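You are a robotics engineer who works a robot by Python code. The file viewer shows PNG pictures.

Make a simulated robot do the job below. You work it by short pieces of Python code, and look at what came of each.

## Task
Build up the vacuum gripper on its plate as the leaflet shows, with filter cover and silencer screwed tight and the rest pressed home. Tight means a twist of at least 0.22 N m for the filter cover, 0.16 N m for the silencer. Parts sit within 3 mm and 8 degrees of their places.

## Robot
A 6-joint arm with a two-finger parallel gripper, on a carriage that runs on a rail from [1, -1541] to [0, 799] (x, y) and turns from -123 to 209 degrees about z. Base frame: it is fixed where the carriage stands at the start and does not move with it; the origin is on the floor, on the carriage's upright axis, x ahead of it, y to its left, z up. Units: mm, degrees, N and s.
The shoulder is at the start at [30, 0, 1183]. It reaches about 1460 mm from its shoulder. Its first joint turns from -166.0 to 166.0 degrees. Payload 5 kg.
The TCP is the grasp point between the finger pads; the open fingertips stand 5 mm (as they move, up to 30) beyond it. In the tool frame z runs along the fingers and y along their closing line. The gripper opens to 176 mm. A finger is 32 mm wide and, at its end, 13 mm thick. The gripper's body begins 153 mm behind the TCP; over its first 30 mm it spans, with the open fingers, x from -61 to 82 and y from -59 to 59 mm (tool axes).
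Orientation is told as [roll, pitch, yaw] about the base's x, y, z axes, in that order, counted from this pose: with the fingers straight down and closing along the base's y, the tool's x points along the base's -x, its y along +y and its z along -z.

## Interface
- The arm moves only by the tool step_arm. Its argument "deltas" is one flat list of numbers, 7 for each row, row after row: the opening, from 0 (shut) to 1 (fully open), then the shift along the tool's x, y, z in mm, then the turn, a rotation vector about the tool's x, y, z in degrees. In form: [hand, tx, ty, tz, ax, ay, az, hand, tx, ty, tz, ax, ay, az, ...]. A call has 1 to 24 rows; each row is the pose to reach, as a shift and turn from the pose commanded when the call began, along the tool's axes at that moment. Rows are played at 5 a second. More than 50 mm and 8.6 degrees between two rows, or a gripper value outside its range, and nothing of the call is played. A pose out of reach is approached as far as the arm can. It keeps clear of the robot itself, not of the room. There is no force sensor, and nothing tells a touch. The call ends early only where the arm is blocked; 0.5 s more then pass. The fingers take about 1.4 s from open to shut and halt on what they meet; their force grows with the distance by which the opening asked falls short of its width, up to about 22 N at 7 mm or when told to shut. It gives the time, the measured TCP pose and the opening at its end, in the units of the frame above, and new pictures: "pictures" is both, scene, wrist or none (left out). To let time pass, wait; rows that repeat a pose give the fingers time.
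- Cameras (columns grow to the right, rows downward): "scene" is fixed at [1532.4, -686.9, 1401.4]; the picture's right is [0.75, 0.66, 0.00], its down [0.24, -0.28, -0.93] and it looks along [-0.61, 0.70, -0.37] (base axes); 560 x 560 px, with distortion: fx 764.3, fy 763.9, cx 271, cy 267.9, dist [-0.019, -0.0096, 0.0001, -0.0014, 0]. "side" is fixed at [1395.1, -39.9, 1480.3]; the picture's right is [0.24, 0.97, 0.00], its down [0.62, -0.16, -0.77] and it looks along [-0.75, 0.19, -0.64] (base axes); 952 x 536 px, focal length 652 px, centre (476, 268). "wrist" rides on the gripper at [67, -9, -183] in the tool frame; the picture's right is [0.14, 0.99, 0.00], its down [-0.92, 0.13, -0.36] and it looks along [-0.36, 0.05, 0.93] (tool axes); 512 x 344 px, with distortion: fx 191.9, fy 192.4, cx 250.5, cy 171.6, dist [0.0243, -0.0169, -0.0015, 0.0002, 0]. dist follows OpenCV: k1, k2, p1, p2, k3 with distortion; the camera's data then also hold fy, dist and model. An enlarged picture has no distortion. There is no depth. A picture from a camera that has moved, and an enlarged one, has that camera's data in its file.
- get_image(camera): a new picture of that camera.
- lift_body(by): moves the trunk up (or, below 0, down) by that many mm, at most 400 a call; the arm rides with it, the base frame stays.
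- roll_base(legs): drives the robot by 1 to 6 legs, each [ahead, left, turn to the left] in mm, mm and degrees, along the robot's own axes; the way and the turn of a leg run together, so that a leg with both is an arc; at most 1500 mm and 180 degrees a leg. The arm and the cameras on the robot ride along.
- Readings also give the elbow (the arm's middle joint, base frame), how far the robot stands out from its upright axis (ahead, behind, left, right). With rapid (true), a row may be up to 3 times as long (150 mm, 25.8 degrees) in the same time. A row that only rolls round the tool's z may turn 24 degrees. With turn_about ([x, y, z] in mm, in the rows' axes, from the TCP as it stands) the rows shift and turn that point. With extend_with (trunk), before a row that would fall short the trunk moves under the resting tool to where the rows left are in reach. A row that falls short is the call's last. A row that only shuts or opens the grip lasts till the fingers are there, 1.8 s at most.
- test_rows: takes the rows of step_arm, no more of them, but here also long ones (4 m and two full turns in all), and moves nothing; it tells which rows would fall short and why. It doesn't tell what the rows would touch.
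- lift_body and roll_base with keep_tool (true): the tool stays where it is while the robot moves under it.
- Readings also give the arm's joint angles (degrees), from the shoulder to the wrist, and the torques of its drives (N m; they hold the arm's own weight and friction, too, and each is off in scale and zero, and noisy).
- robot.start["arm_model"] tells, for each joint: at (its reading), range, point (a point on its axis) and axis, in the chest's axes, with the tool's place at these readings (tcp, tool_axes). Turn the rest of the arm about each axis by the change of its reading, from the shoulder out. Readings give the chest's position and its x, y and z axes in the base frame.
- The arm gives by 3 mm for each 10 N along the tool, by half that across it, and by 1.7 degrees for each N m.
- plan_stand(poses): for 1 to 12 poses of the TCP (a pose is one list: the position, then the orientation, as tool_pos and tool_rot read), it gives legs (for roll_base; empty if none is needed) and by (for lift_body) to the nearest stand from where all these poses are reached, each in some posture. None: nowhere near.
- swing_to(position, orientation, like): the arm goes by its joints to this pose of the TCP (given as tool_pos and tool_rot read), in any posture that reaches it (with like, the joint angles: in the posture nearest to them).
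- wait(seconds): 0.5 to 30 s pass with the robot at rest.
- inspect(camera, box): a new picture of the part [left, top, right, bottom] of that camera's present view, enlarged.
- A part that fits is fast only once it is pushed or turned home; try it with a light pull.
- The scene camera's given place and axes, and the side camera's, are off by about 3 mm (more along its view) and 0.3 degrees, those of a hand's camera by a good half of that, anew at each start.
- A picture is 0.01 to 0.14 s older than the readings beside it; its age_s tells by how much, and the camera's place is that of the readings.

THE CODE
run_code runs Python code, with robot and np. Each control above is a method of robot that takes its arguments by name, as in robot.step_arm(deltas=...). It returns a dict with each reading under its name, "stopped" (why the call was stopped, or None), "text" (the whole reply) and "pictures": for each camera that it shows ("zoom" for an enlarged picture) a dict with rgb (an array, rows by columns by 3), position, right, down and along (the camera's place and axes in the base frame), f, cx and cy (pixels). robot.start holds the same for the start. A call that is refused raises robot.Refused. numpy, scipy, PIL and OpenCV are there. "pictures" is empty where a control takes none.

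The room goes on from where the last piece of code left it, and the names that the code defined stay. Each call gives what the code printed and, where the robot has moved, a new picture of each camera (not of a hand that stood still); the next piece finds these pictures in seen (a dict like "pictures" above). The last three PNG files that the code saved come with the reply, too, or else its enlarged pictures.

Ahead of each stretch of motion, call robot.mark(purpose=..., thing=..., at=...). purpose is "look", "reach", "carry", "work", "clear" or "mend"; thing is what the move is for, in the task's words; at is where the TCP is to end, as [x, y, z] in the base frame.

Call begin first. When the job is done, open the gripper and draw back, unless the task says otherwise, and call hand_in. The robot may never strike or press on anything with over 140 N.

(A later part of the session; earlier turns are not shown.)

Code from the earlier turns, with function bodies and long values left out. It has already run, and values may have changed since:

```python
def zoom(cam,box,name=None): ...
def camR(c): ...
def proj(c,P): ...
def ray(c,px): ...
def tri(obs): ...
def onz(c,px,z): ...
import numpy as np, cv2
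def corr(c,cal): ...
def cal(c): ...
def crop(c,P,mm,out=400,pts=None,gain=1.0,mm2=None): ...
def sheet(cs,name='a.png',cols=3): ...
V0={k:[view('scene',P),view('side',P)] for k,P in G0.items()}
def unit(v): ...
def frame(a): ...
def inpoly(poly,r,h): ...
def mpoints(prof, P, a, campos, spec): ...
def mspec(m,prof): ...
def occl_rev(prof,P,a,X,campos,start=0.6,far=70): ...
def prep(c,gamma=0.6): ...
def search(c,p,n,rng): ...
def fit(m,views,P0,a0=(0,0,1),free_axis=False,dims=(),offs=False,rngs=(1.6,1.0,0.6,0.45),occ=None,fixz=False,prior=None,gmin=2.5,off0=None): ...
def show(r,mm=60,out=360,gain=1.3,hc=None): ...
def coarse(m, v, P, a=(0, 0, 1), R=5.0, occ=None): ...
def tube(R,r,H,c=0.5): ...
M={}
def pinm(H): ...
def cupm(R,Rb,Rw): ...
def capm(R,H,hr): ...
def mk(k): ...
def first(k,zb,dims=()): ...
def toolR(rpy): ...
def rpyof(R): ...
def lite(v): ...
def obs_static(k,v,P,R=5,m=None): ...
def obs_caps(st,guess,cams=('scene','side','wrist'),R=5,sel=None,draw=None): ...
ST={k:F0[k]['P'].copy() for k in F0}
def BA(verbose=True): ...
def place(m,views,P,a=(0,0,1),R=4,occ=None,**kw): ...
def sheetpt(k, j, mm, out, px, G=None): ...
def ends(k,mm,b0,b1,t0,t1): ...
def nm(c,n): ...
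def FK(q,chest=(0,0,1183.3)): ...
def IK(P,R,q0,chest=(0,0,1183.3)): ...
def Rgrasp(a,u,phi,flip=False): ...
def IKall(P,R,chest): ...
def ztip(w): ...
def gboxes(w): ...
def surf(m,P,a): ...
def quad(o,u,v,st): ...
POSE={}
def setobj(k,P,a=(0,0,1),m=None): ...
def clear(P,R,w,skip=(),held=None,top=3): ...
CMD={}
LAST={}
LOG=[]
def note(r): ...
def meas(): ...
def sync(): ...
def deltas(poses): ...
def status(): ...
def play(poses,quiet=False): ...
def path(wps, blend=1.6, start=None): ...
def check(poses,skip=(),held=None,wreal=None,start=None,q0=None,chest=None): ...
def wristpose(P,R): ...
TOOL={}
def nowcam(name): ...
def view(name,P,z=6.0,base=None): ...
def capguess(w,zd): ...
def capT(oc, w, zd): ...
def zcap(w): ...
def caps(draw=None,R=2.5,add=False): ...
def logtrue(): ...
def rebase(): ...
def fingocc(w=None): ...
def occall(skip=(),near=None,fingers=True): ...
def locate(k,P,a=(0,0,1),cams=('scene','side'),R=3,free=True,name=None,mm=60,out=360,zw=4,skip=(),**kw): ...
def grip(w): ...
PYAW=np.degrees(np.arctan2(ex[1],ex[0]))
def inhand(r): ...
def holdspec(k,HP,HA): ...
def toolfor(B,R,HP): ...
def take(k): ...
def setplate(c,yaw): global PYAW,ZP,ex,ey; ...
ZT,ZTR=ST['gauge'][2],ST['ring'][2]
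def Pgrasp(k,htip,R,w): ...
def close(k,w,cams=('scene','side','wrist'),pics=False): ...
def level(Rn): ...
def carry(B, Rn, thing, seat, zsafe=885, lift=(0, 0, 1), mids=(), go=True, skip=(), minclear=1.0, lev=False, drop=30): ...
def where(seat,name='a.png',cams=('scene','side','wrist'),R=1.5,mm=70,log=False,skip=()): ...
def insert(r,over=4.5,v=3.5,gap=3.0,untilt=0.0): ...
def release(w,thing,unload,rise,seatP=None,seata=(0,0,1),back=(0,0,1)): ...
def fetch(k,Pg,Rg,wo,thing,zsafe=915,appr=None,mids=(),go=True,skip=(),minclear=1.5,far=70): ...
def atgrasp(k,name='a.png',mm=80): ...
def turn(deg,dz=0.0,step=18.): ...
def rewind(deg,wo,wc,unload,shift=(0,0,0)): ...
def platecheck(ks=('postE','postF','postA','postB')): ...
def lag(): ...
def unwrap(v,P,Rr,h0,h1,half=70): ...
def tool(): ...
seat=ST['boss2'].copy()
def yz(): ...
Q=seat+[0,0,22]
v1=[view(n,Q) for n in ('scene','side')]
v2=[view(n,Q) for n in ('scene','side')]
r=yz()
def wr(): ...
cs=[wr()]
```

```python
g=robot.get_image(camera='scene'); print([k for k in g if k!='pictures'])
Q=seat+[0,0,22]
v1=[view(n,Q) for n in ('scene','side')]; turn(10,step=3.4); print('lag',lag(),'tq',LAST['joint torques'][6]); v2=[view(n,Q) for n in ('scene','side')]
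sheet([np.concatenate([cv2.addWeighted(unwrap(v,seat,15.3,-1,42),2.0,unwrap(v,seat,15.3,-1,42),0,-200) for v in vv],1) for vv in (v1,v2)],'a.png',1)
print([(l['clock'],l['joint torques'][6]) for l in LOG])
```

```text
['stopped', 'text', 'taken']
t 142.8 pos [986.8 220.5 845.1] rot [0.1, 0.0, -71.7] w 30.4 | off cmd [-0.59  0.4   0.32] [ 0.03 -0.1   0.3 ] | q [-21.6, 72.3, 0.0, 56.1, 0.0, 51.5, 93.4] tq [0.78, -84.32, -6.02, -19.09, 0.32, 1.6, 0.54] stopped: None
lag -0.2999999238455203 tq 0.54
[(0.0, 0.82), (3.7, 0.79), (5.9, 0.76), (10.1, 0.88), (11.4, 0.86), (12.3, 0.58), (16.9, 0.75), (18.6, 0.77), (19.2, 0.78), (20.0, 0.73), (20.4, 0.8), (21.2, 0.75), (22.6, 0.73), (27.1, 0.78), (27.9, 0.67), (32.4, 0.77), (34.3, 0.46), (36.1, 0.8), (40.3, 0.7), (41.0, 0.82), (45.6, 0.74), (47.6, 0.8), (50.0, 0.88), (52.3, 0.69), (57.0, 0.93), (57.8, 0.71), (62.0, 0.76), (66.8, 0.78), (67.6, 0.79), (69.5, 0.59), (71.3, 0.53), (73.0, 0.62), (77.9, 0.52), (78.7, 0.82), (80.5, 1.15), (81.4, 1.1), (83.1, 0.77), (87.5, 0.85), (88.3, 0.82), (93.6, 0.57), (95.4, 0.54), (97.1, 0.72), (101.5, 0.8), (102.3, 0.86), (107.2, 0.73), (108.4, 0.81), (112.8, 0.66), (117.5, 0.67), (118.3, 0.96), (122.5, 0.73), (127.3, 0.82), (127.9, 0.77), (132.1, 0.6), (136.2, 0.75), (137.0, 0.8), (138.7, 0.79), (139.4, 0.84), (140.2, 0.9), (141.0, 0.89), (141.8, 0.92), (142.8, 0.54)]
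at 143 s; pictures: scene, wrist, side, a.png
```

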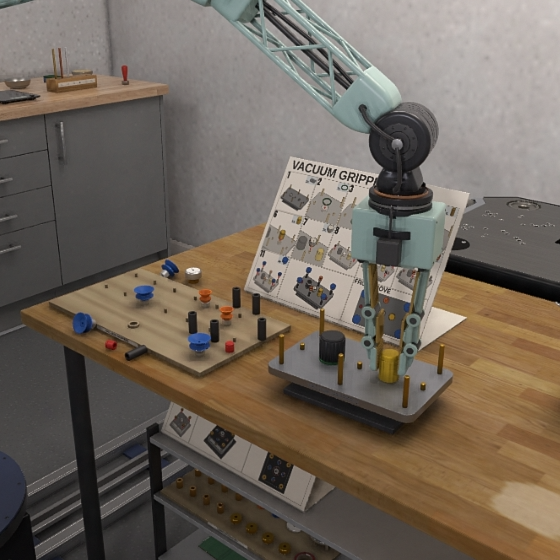

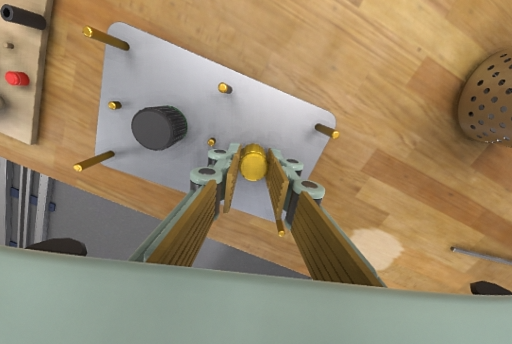

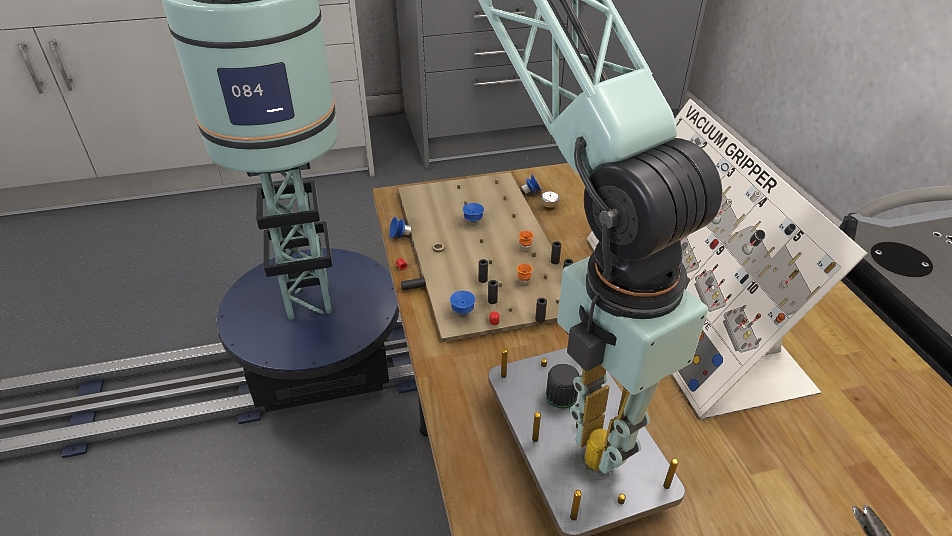

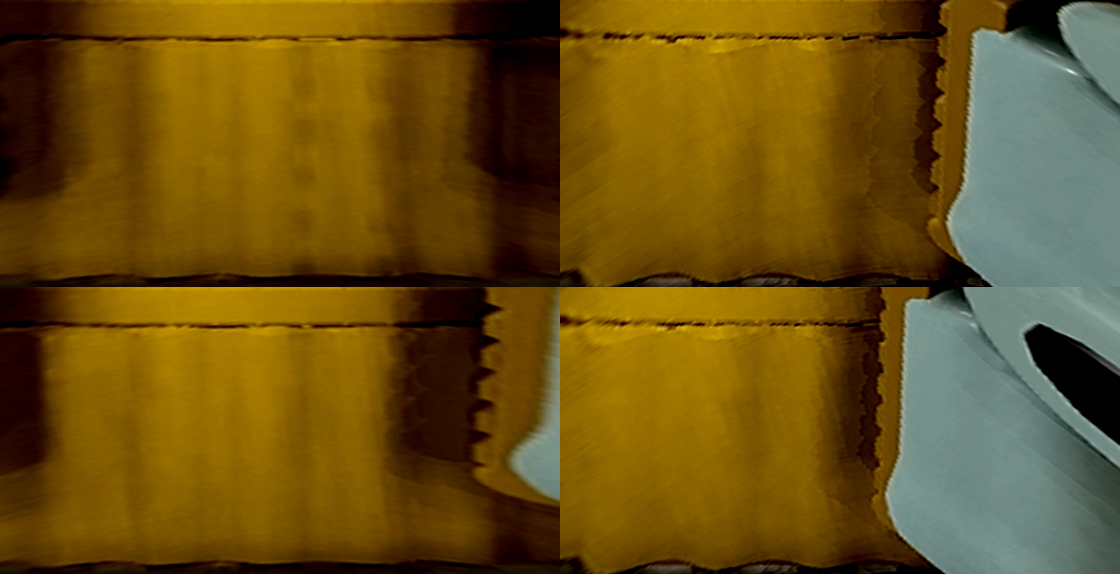

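```python
for i in range(5):
    turn(1.6); 
    if LAST['joint torques'][6]>1.05: break
```

```text
t 143.4 pos [986.6 220.7 845. ] rot [0.3, 0.0, -73.1] w 30.4 | off cmd [-0.79  0.6   0.22] [ 0.09 -0.29  0.5 ] | q [-21.6, 72.2, 0.0, 56.4, 0.0, 51.2, 94.8] tq [0.98, -86.8, -5.47, -15.65, 0.16, 1.77, 1.04] stopped: None
t 143.8 pos [987.3 221.6 845.3] rot [0.3, 0.1, -74.6] w 30.6 | off cmd [-0.09  1.5   0.52] [ 0.17 -0.26  0.6 ] | q [-21.7, 72.1, 0.0, 56.6, 0.0, 50.9, 96.2] tq [1.89, -85.25, -6.95, -17.57, -0.05, 1.97, 0.82] stopped: None
t 144.4 pos [987.6 221.5 845.4] rot [0.0, 0.3, -76.2] w 30.6 | off cmd [0.21 1.4  0.62] [0.29 0.07 0.6 ] | q [-21.5, 72.3, 0.0, 55.9, 0.5, 51.7, 97.5] tq [3.2, -86.85, -7.03, -19.0, -1.1, 0.79, 1.11] stopped: None
at 144 s; pictures: scene, wrist, side
```

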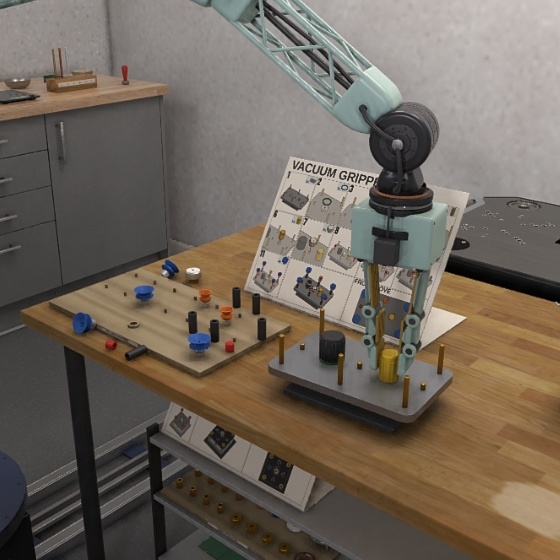

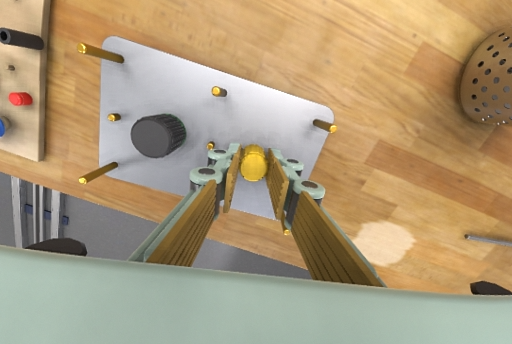

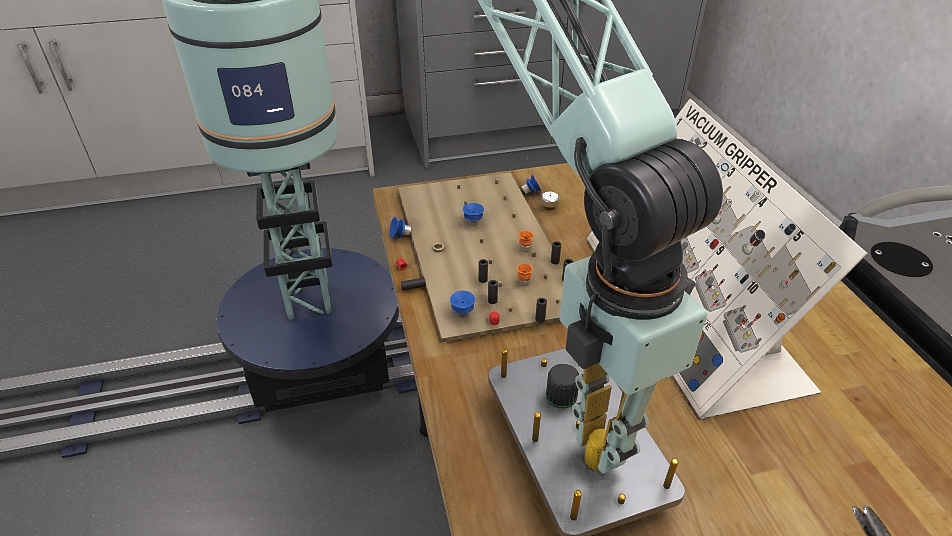

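```python
take('brass')
release(43,'silencer',0.6,44,seatP=seat+[0,0,.6])
r=locate('yellow',seat+[0,0,.8],R=1,skip=('boss2',),free=False); print(r['P']-seat)
def ortho(v,P,u,w_,mm,out):
    c=cal(v); a,b=np.meshgrid((np.arange(out)-out/2+.5)*mm/out,-(np.arange(out)-out/2+.5)*mm/out)
    q=proj(c,P+a[...,None]*u+b[...,None]*w_).astype(np.float32); return cv2.remap(v['rgb'],q[...,0],q[...,1],cv2.INTER_CUBIC)
g=ST['gauge']+[0,0,M['gauge']['d']['H']]
lu=unit([417,-1.5,0]); lv=unit([-4,153,253]); lv=unit(lv-lu*(lv@lu))
Lg,e=tri([(cal(nowcam('scene')),(340+233*100/560,245+382*100/560)),(cal(nowcam('side')),(688,348.5))]); print(Lg,e)
vs=view('scene',Lg); 
sheet([ortho(V0['gauge'][1],g,np.array([1,0,0.]),np.array([0,1,0.]),44,450),ortho(vs,Lg,lu,lv,130,450),ortho(vs,Lg,lu,lv,24,450)],'a.png')
```

```text
t 146.2 pos [987.3 218.6 889.5] rot [0.3, 0.2, -76.8] w 43.3 | off cmd [-0.09 -1.5   0.12] [ 0.26 -0.25 -0.  ] | q [-21.6, 69.3, 0.0, 57.4, 0.0, 53.0, 98.4] tq [-0.89, -87.24, -6.73, -19.9, 0.32, 0.52, 0.85] stopped: None
yellow at [987.88 219.53 800.37] tilt [0. 0.] [(280, 0.12), (201, 0.09)]
[ 0.15 -0.42  1.17]
[843.4  418.52 794.89] [0.21, 0.21]
at 146 s; pictures: scene, wrist, side, a.png
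```

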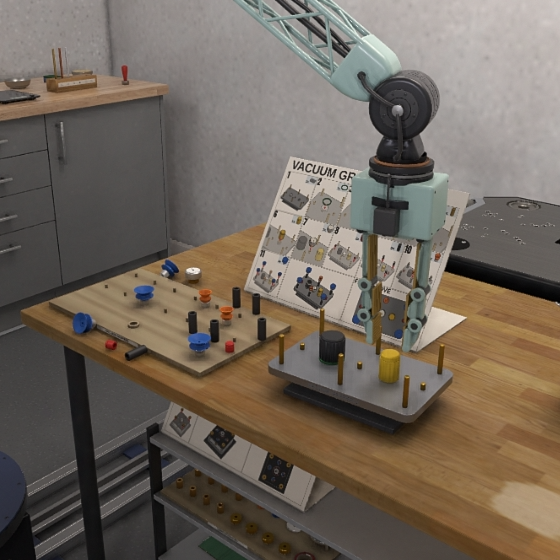

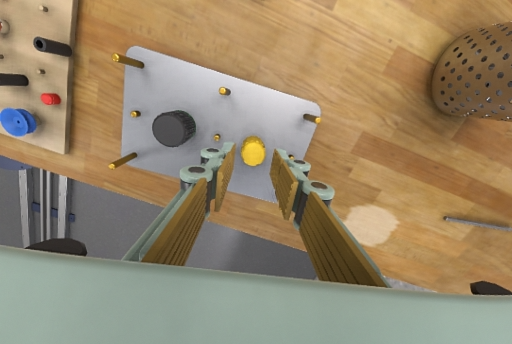

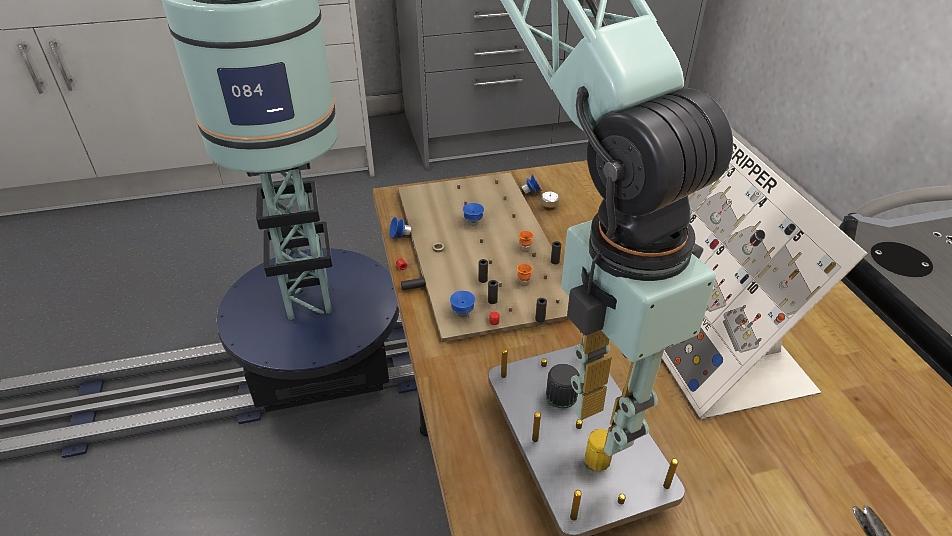

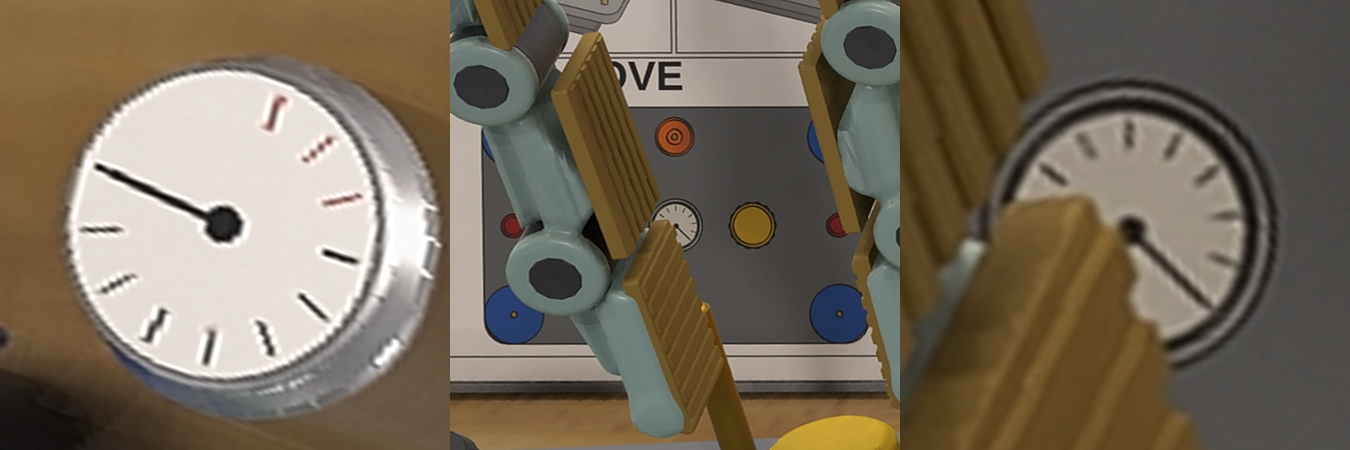

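```python
rebase()
GYAW=PYAW+180; Rg=toolR([0,0,GYAW-((PYAW-45+360)-155.5)]); print(rpyof(Rg))
Pg=Pgrasp('gauge',11.5,Rg,36)
fetch('gauge',Pg,Rg,48,'gauge',zsafe=915); atgrasp('gauge',mm=70)
```

```text
rebase [ 0.04 -0.1   0.3   0.01 -0.01  0.02] left [ 0.11  0.05 -0.08]
[ 0.   0.  20.5]
21 rows; q min [-55.  49.  58.  -0.   3.  33.] max [-22.  69. 121.   0.  54.  98.] step [3. 3. 7. 0. 4. 6.]  
  clear [(4.0, 'tray', 'finger', 20), (11.9, 'table', 'finger', 20), (22.5, 'yellow', 'finger', 0), (27.8, 'blue4', 'finger', 19), (32.4, 'postB', 'finger', 5)]
t 150.8 pos [391.5 367.  791.4] rot [0.0, 0.0, 20.4] w 47.3 | off cmd [-0.37  0.11  0.54] [ 0.   0.  -0.1] | q [-55.4, 57.4, 0.0, 120.0, 3.2, 2.6, 31.8] tq [-0.55, -65.88, -6.64, -2.61, 0.23, 0.36, 0.88] stopped: None
caps [4, 4, 4] err 0.06 tool [391.87 366.55 790.63] [ 0.04 -0.   20.37] -read [ 0.37 -0.45 -0.77] -cmd [ 0.   -0.34 -0.22] [ 0.04  0.01 -0.13] w 47.36 zd -15.08
part in tool [-0.12  0.3  41.37] [-0.0, 0.001, -1.0]
at 151 s; pictures: scene, wrist, side, a.png
```

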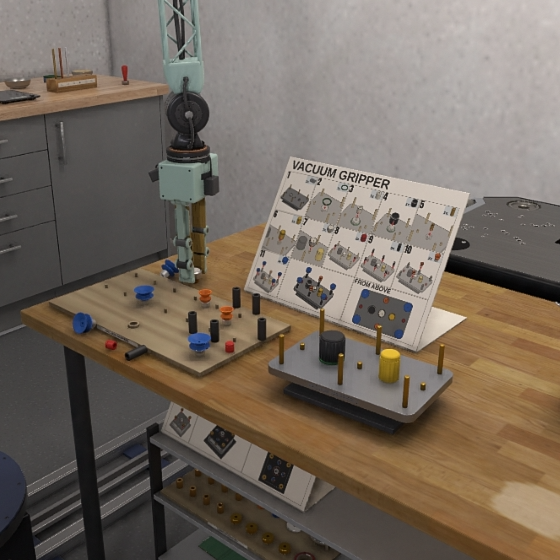

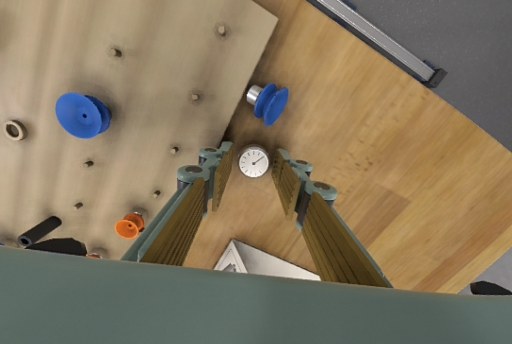

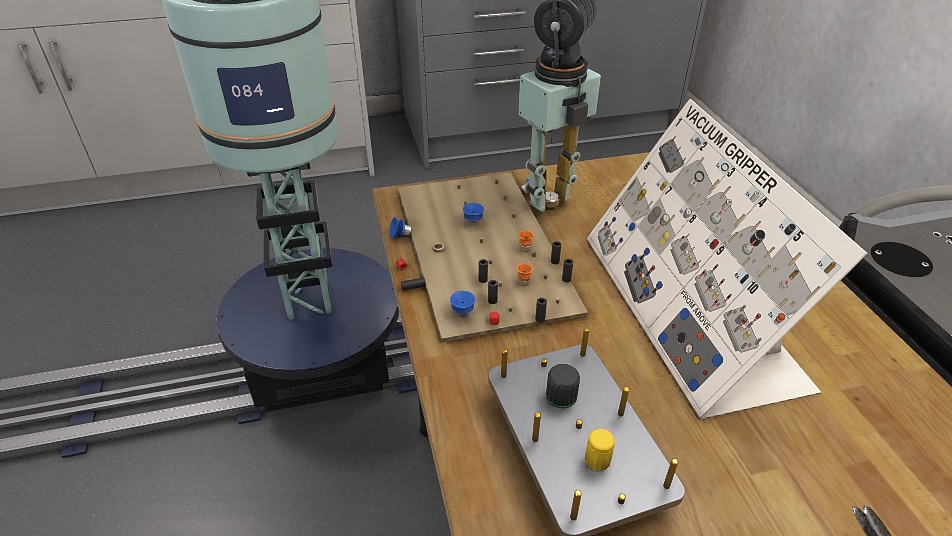

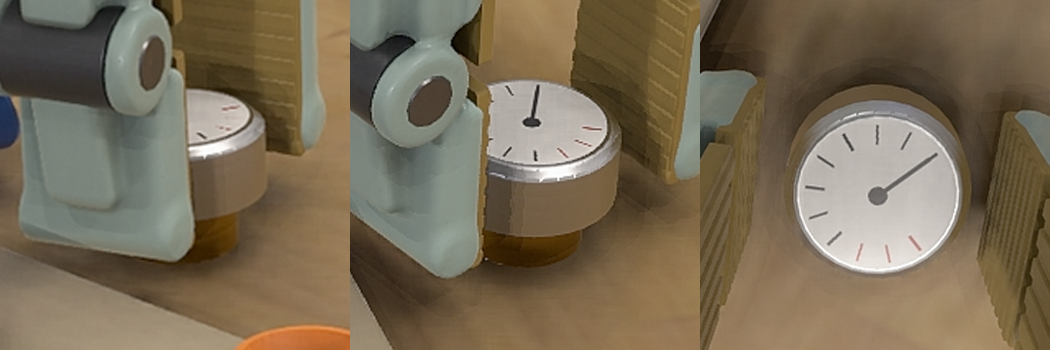

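```python
r=close('gauge',24)
seat=ST['pinG'].copy()
carry(seat+[0,0.2,15],toolR([0,0,GYAW]),'gauge',seat,drop=50)
r=where(seat,log=True)
```

```text
t 151.6 pos [391.5 366.9 791.7] rot [0.1, 0.0, 20.4] w 36.0 | off cmd [-0.37  0.01  0.84] [ 0.09  0.03 -0.1 ] | q [-55.4, 57.4, 0.0, 120.0, 3.3, 2.5, 31.7] tq [-0.55, -64.68, -5.27, -3.22, 0.37, 0.37, 0.62] stopped: None
caps [4, 4, 4] err 0.06 tool [391.91 366.31 791.  ] [ 0.1   0.05 20.37] -read [ 0.41 -0.59 -0.7 ] -cmd [ 0.04 -0.58  0.14] [ 0.07  0.08 -0.13] w 35.08 zd -15.33
gauge at [391.99 366.41 749.36] tilt [-0.18  0.06] [(115, 0.09), (124, 0.07), (174, 0.1)]
in hand [-0.15 -0.   41.63] [0.0035, 0.0038, -1.0]
30 rows; q min [ -55.   46.   68.   -0.    4. -163.] max [-22.  67. 121.   0.  47.  35.] step [ 2.  3.  4.  0.  3. 10.]  
  clear [(3.9, 'pinG', 'held', 29), (9.5, 'table', 'held', 0), (13.4, 'cover', 'held', 27), (13.4, 'tray', 'finger', 0), (13.8, 'postD', 'finger', 29)]
t 158.6 pos [935.8 215.9 854.7] rot [-0.2, -0.1, -175.2] w 36.0 | off cmd [-0.28  0.3  -1.13] [ 0.19  0.12 -0.24] | q [-22.4, 67.3, 0.0, 67.7, 0.1, 45.0, -162.5] tq [-1.51, -84.93, -6.55, -18.16, 0.34, 0.44, 0.71] stopped: None
caps [4, 4, 4] err 0.07 tool [936.25 215.61 855.34] [  -0.06   -0.07 -175.25] -read [ 0.45 -0.29  0.64] -cmd [ 0.17  0.01 -0.49] [ 0.06  0.08 -0.29] w 35.06 zd -15.35
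gauge at [936.08 215.99 813.72] tilt [ 0.08 -0.94] [(99, 0.06), (136, 0.07), (171, 0.09)]
in hand [-0.09 -0.34 41.62] [-0.0013, 0.0154, -0.9999]
from seat [ 0.14  0.6  14.52]
at 159 s; pictures: scene, wrist, side, a.png
```

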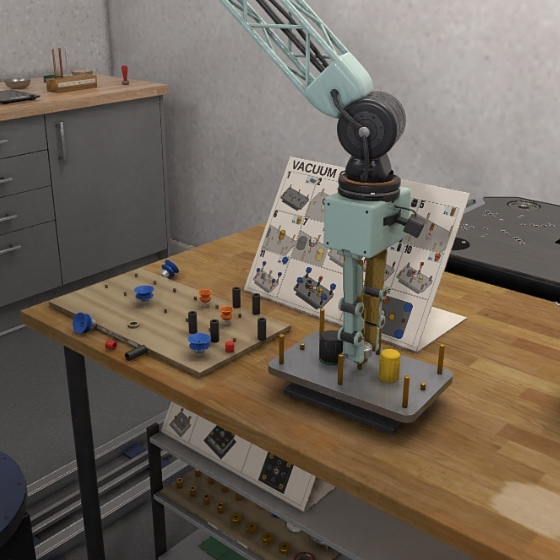

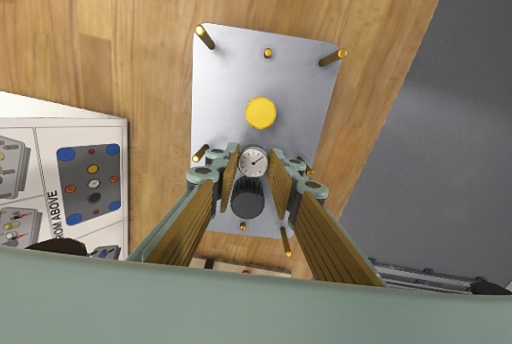

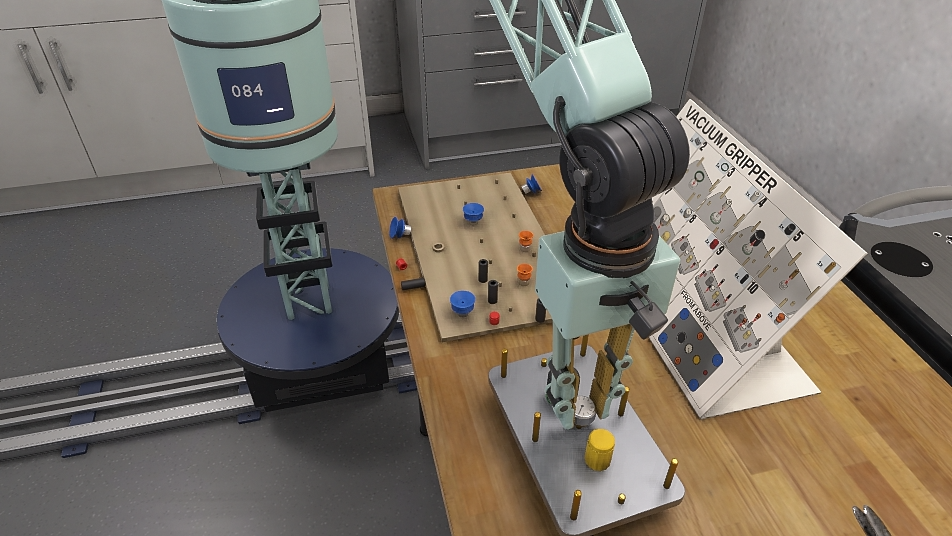

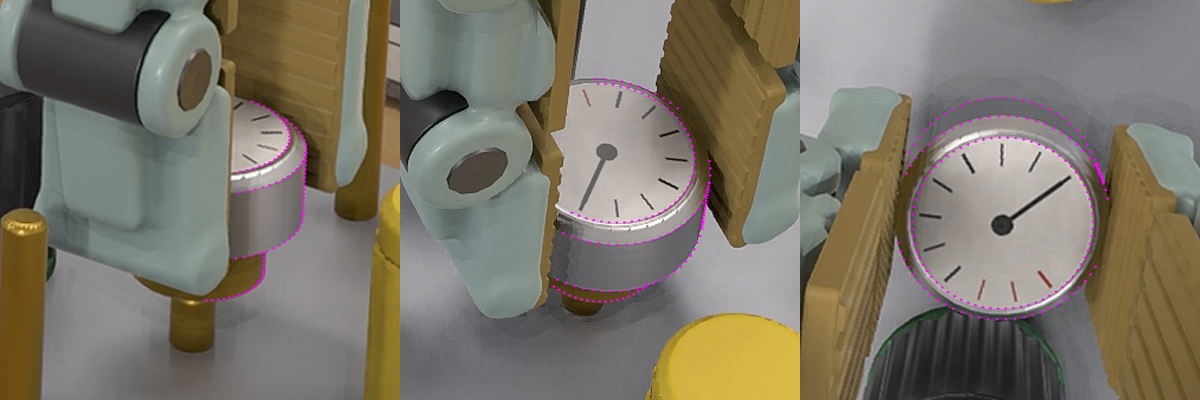

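```python
r['d3'][1]=0.4
insert(r,over=5,v=3,gap=3); r=where(seat,skip=('pinG',))
```

```text
t 160.7 pos [935.3 215.2 840.7] rot [0.1, 0.0, -175.2] w 36.0 | off cmd [-0.63  0.    4.4 ] [-0.1  -0.01 -0.24] | q [-22.5, 68.3, 0.0, 67.4, -0.1, 44.4, -162.3] tq [-0.18, -73.01, -7.12, -14.48, 0.36, -0.47, 0.75] stopped: None
caps [4, 4, 4] err 0.07 tool [936.11 215.46 840.96] [   0.1     0.14 -175.27] -read [0.81 0.26 0.26] -cmd [0.18 0.26 4.66] [-0.09 -0.14 -0.31] w 35.08 zd -15.33
gauge at [936.15 215.53 799.56] tilt [-0.26 -0.32] [(99, 0.04), (136, 0.08), (172, 0.1)]
in hand [-0.06 -0.14 41.41] [-0.0026, 0.0068, -1.0]
from seat [0.22 0.14 0.36]
at 161 s; pictures: scene, wrist, side, a.png
```

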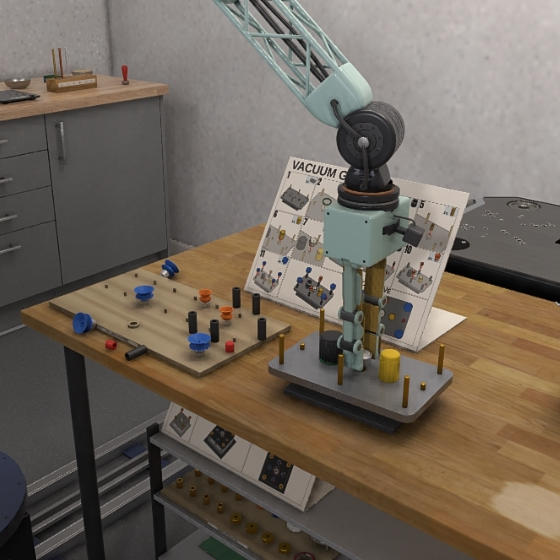

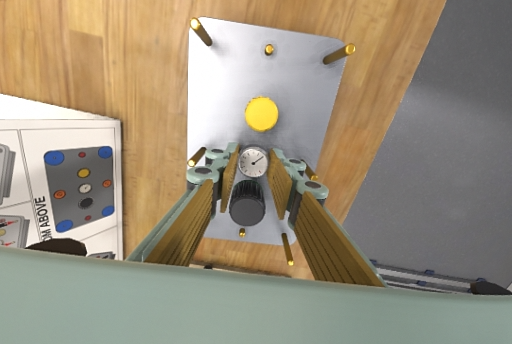

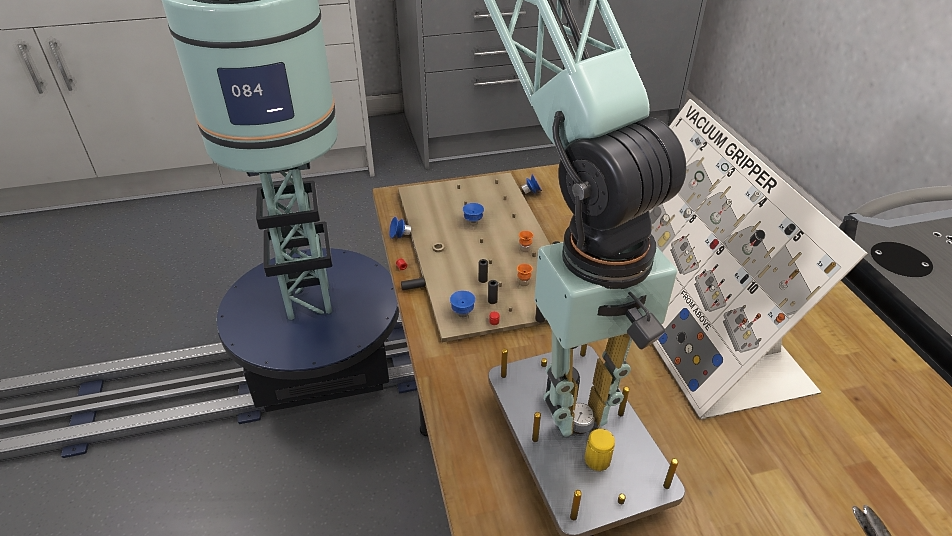

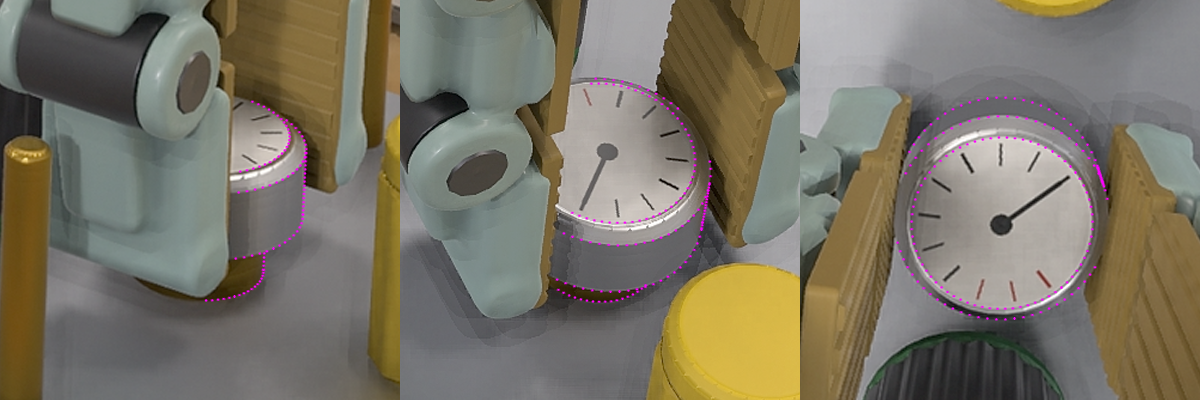

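```python
def pull(extra=1.5):
    z0=TOOL['P'][2]; dz=z0-CMD['P'][2]+extra; P0=CMD['P'].copy()
    play([(P0+[0,0,dz*0.6],CMD['R'],CMD['w']),(P0+[0,0,dz],CMD['R'],CMD['w'])]); P,R=caps(); print('tool rose by',P[2]-z0)
    return P[2]-z0
robot.mark(purpose='work',thing='gauge',at=np.round(TOOL['P'],1).tolist())
pull(1.8); r=where(seat,skip=('pinG',))
```

```text
t 161.3 pos [935.2 215.2 840.7] rot [0.0, 0.0, -175.2] w 36.0 | off cmd [-0.73  0.   -2.06] [ 0.    0.   -0.24] | q [-22.5, 68.2, 0.0, 67.6, 0.0, 44.3, -162.3] tq [-0.44, -87.17, -6.51, -18.38, 0.18, 1.25, 0.66] stopped: None
caps [4, 4, 4] err 0.05 tool [935.96 215.41 841.03] [   0.08   -0.03 -175.29] -read [0.76 0.21 0.33] -cmd [ 0.03  0.22 -1.73] [-0.08  0.02 -0.33] w 35.04 zd -15.35
tool rose by 0.07017963382327252
caps [4, 4, 4] err 0.05 tool [935.97 215.41 841.03] [   0.08   -0.03 -175.29] -read [0.77 0.21 0.33] -cmd [ 0.04  0.21 -1.73] [-0.08  0.02 -0.33] w 35.04 zd -15.35
gauge at [935.96 215.6  799.49] tilt [-0.13 -0.43] [(98, 0.05), (134, 0.06), (173, 0.07)]
in hand [ 0.03 -0.24 41.54] [-0.0033, 0.0086, -1.0]
from seat [0.03 0.21 0.3 ]
at 161 s; pictures: scene, wrist, side, a.png
```

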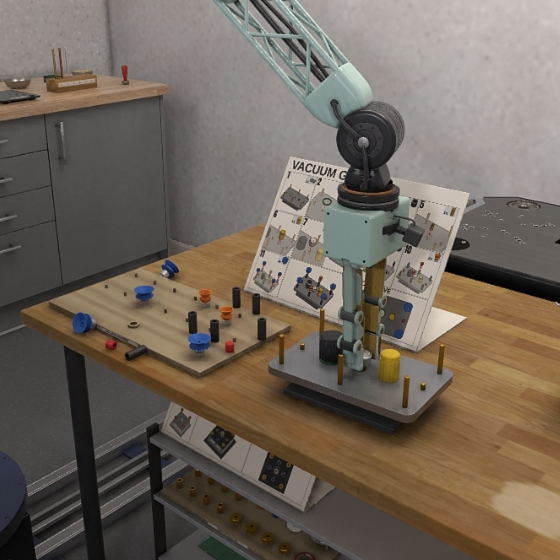

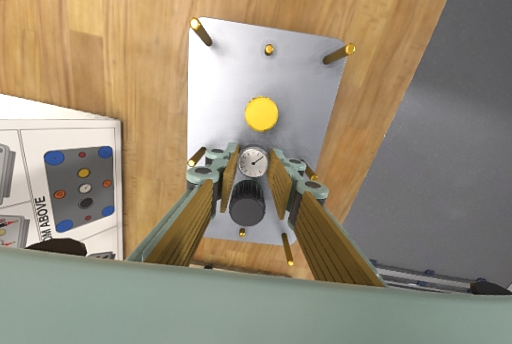

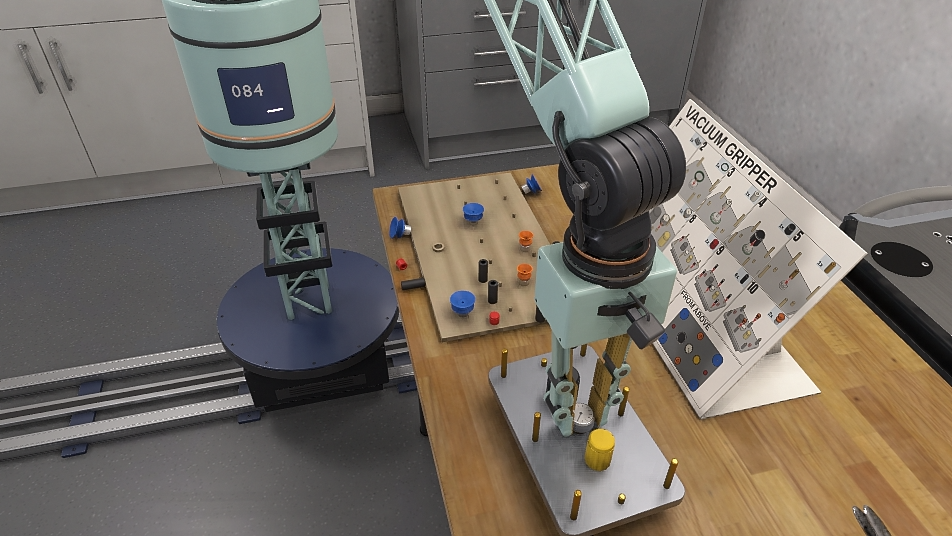

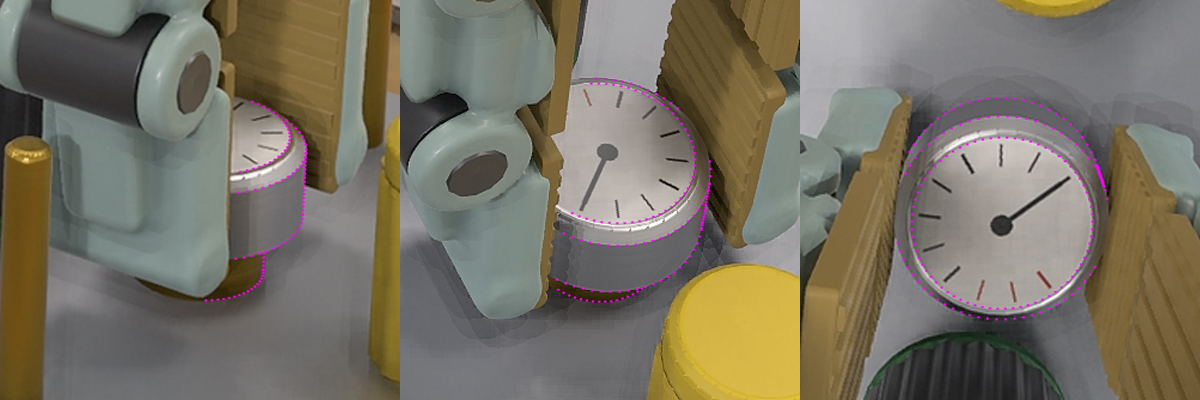

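```python
release(44,'gauge',-1.6,40,seatP=seat)
P,R=caps()
def boxpts(x0,x1,y0,y1,z0,z1,n=14):
    t=np.linspace(0,1,n); out=[]
    for a in (0,1):
        for b in (0,1):
            out+=[np.c_[x0+(x1-x0)*t,np.full(n,(y0,y1)[a]),np.full(n,(z0,z1)[b])],np.c_[np.full(n,(x0,x1)[a]),y0+(y1-y0)*t,np.full(n,(z0,z1)[b])],np.c_[np.full(n,(x0,x1)[a]),np.full(n,(y0,y1)[b]),z0+(z1-z0)*t]]
    return np.concatenate(out)
Q=P+R@[10,0,-190]
pts=[(P+boxpts(-38,38,-60,60,-235,-153)@R.T,(255,0,0)),(P+boxpts(55,90,-26,8,-215,-172,8)@R.T,(255,255,0))]
sheet([crop(view('scene',Q,3),Q,230,620,pts),crop(view('side',Q,2),Q,230,620,pts)],'a.png')
```

```text
t 163.1 pos [936.3 215.2 882.1] rot [0.0, 0.1, -175.2] w 43.5 | off cmd [0.37 0.   0.94] [ 0.01 -0.1  -0.24] | q [-22.5, 65.5, 0.0, 68.4, 0.0, 46.0, -162.3] tq [-0.41, -83.06, -6.41, -19.03, 0.34, 0.41, 0.65] stopped: None
caps [4, 4, 4] err 0.07 tool [935.76 215.23 881.77] [   0.04    0.   -175.2 ] -read [-0.54  0.03 -0.33] -cmd [-0.17  0.04  0.61] [-0.04 -0.   -0.24] w 44.06 zd -15.09
at 163 s; pictures: scene, wrist, side, a.png
```

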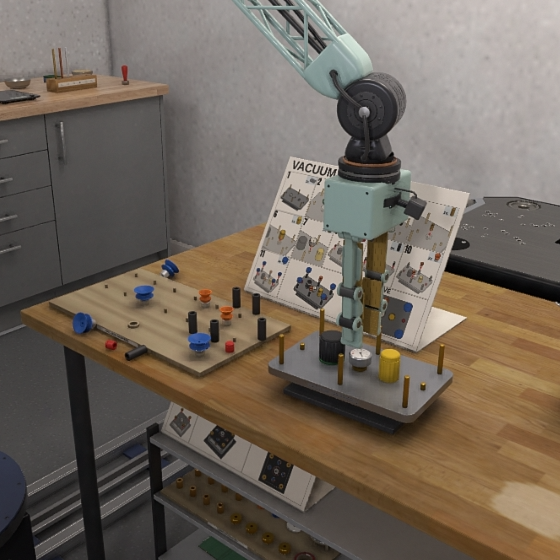

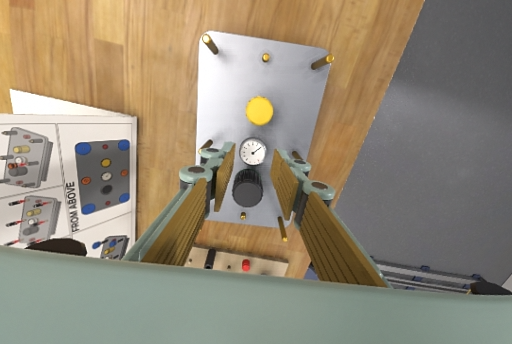

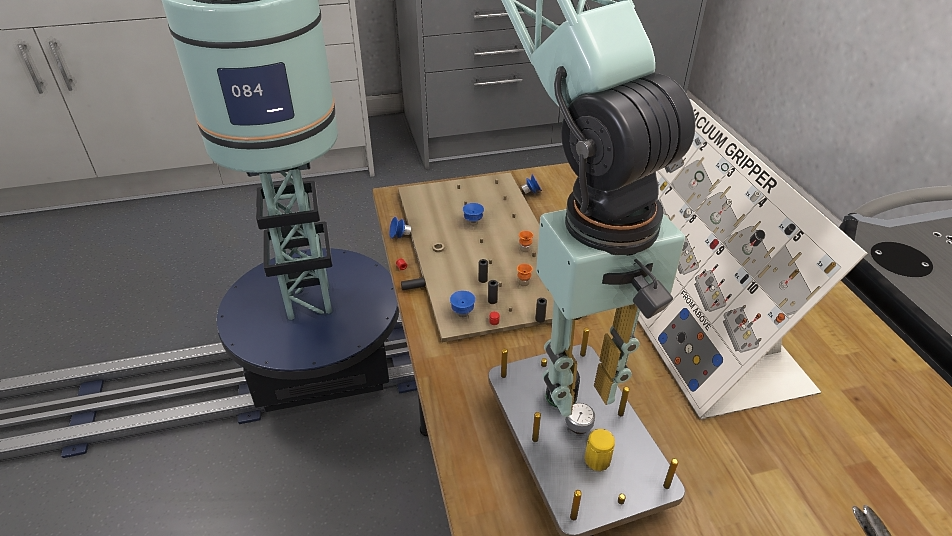

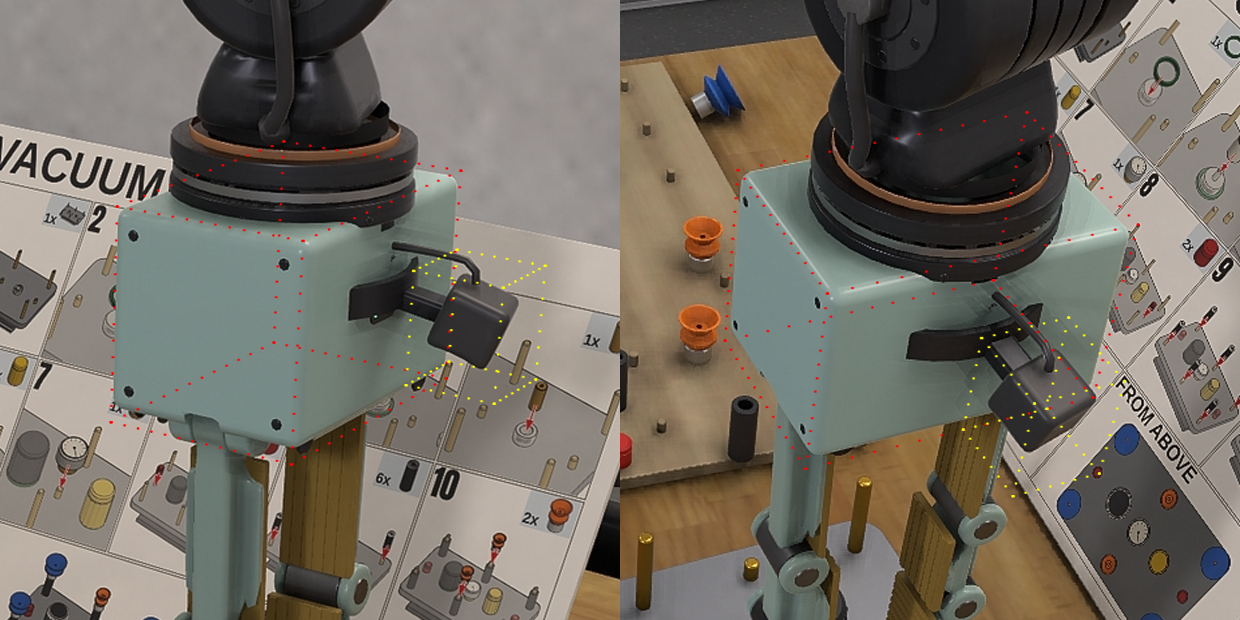

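```python
def gboxes(w):
    zt=ztip(w); h=w/2; B=[]
    def bx(x0,x1,y0,y1,z0,z1,n): B.append((np.array([x0+x1,y0+y1,z0+z1])/2,np.abs(np.array([x1-x0,y1-y0,z1-z0]))/2,n))
    for s in (-1,1):
        for x,y0,y1,z0,z1 in ((16,0,13,zt-14,zt),(16,0,20,zt-36,zt-14),(17.5,0,30,zt-110,zt-34)): bx(-x,x,s*(h+y0),s*(h+y1),z0,z1,'finger')
        bx(-17.5,17.5,s*min(h,25),s*max(h+30,60),-153,zt-110,'link')
    bx(-38,38,-60,60,-235,-150,'body'); bx(38,92,-28,10,-220,-168,'bodycam'); bx(-62,-38,-22,22,-215,-148,'bodybox'); bx(-48,48,-48,48,-275,-235,'body2'); bx(-65,65,-70,70,-400,-275,'wrist')
    return B
M['red']['prof']=lambda d:[(0,11),(d['r'],11),(d['r'],0),(d['R']-.5,0),(d['R'],.5),(d['R'],d['H']-d['c']),(d['R']-d['c'],d['H']),(0,d['H'])]
vs=[view(n,POSE['red2'][0]) for n in ('scene','side')]
r=fit(M['red'],vs,*POSE['red2'],free_axis=True,dims=('R','H','c','r'),rngs=(1,.7,.5,.4)); print(r['P'],r['a'].round(3).tolist(),r['d'],r['q'],ZT)
vs1=[view(n,POSE['red1'][0]) for n in ('scene','side')]
r1=fit(M['red'],vs1,*POSE['red1'],free_axis=True,dims=('R','H','c'),rngs=(1,.7,.5,.4)); print(r1['P'],r1['a'].round(3).tolist(),r1['d'],r1['q'],ZTR)
sheet(show(r,28,350)+show(r1,28,350),'a.png',4)
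```

```text
[514.73  55.71 756.31] [-0.952, -0.303, 0.051] {'R': np.float64(7.803481553582859), 'H': np.float64(16.305433328272677), 'c': np.float64(1.1417452195336568), 'r': np.float64(4.840553179997773)} [(133, 0.13), (136, 0.08)] 749.2643757529931
[689.86 172.3  760.94] [-0.011, 0.005, 1.0] {'R': np.float64(7.849810648362499), 'H': np.float64(17.137148498580878), 'c': np.float64(2.014930111145038), 'r': 4.4} [(126, 0.07), (138, 0.05)] 760.9748961925869
at 163 s; pictures: a.png
```

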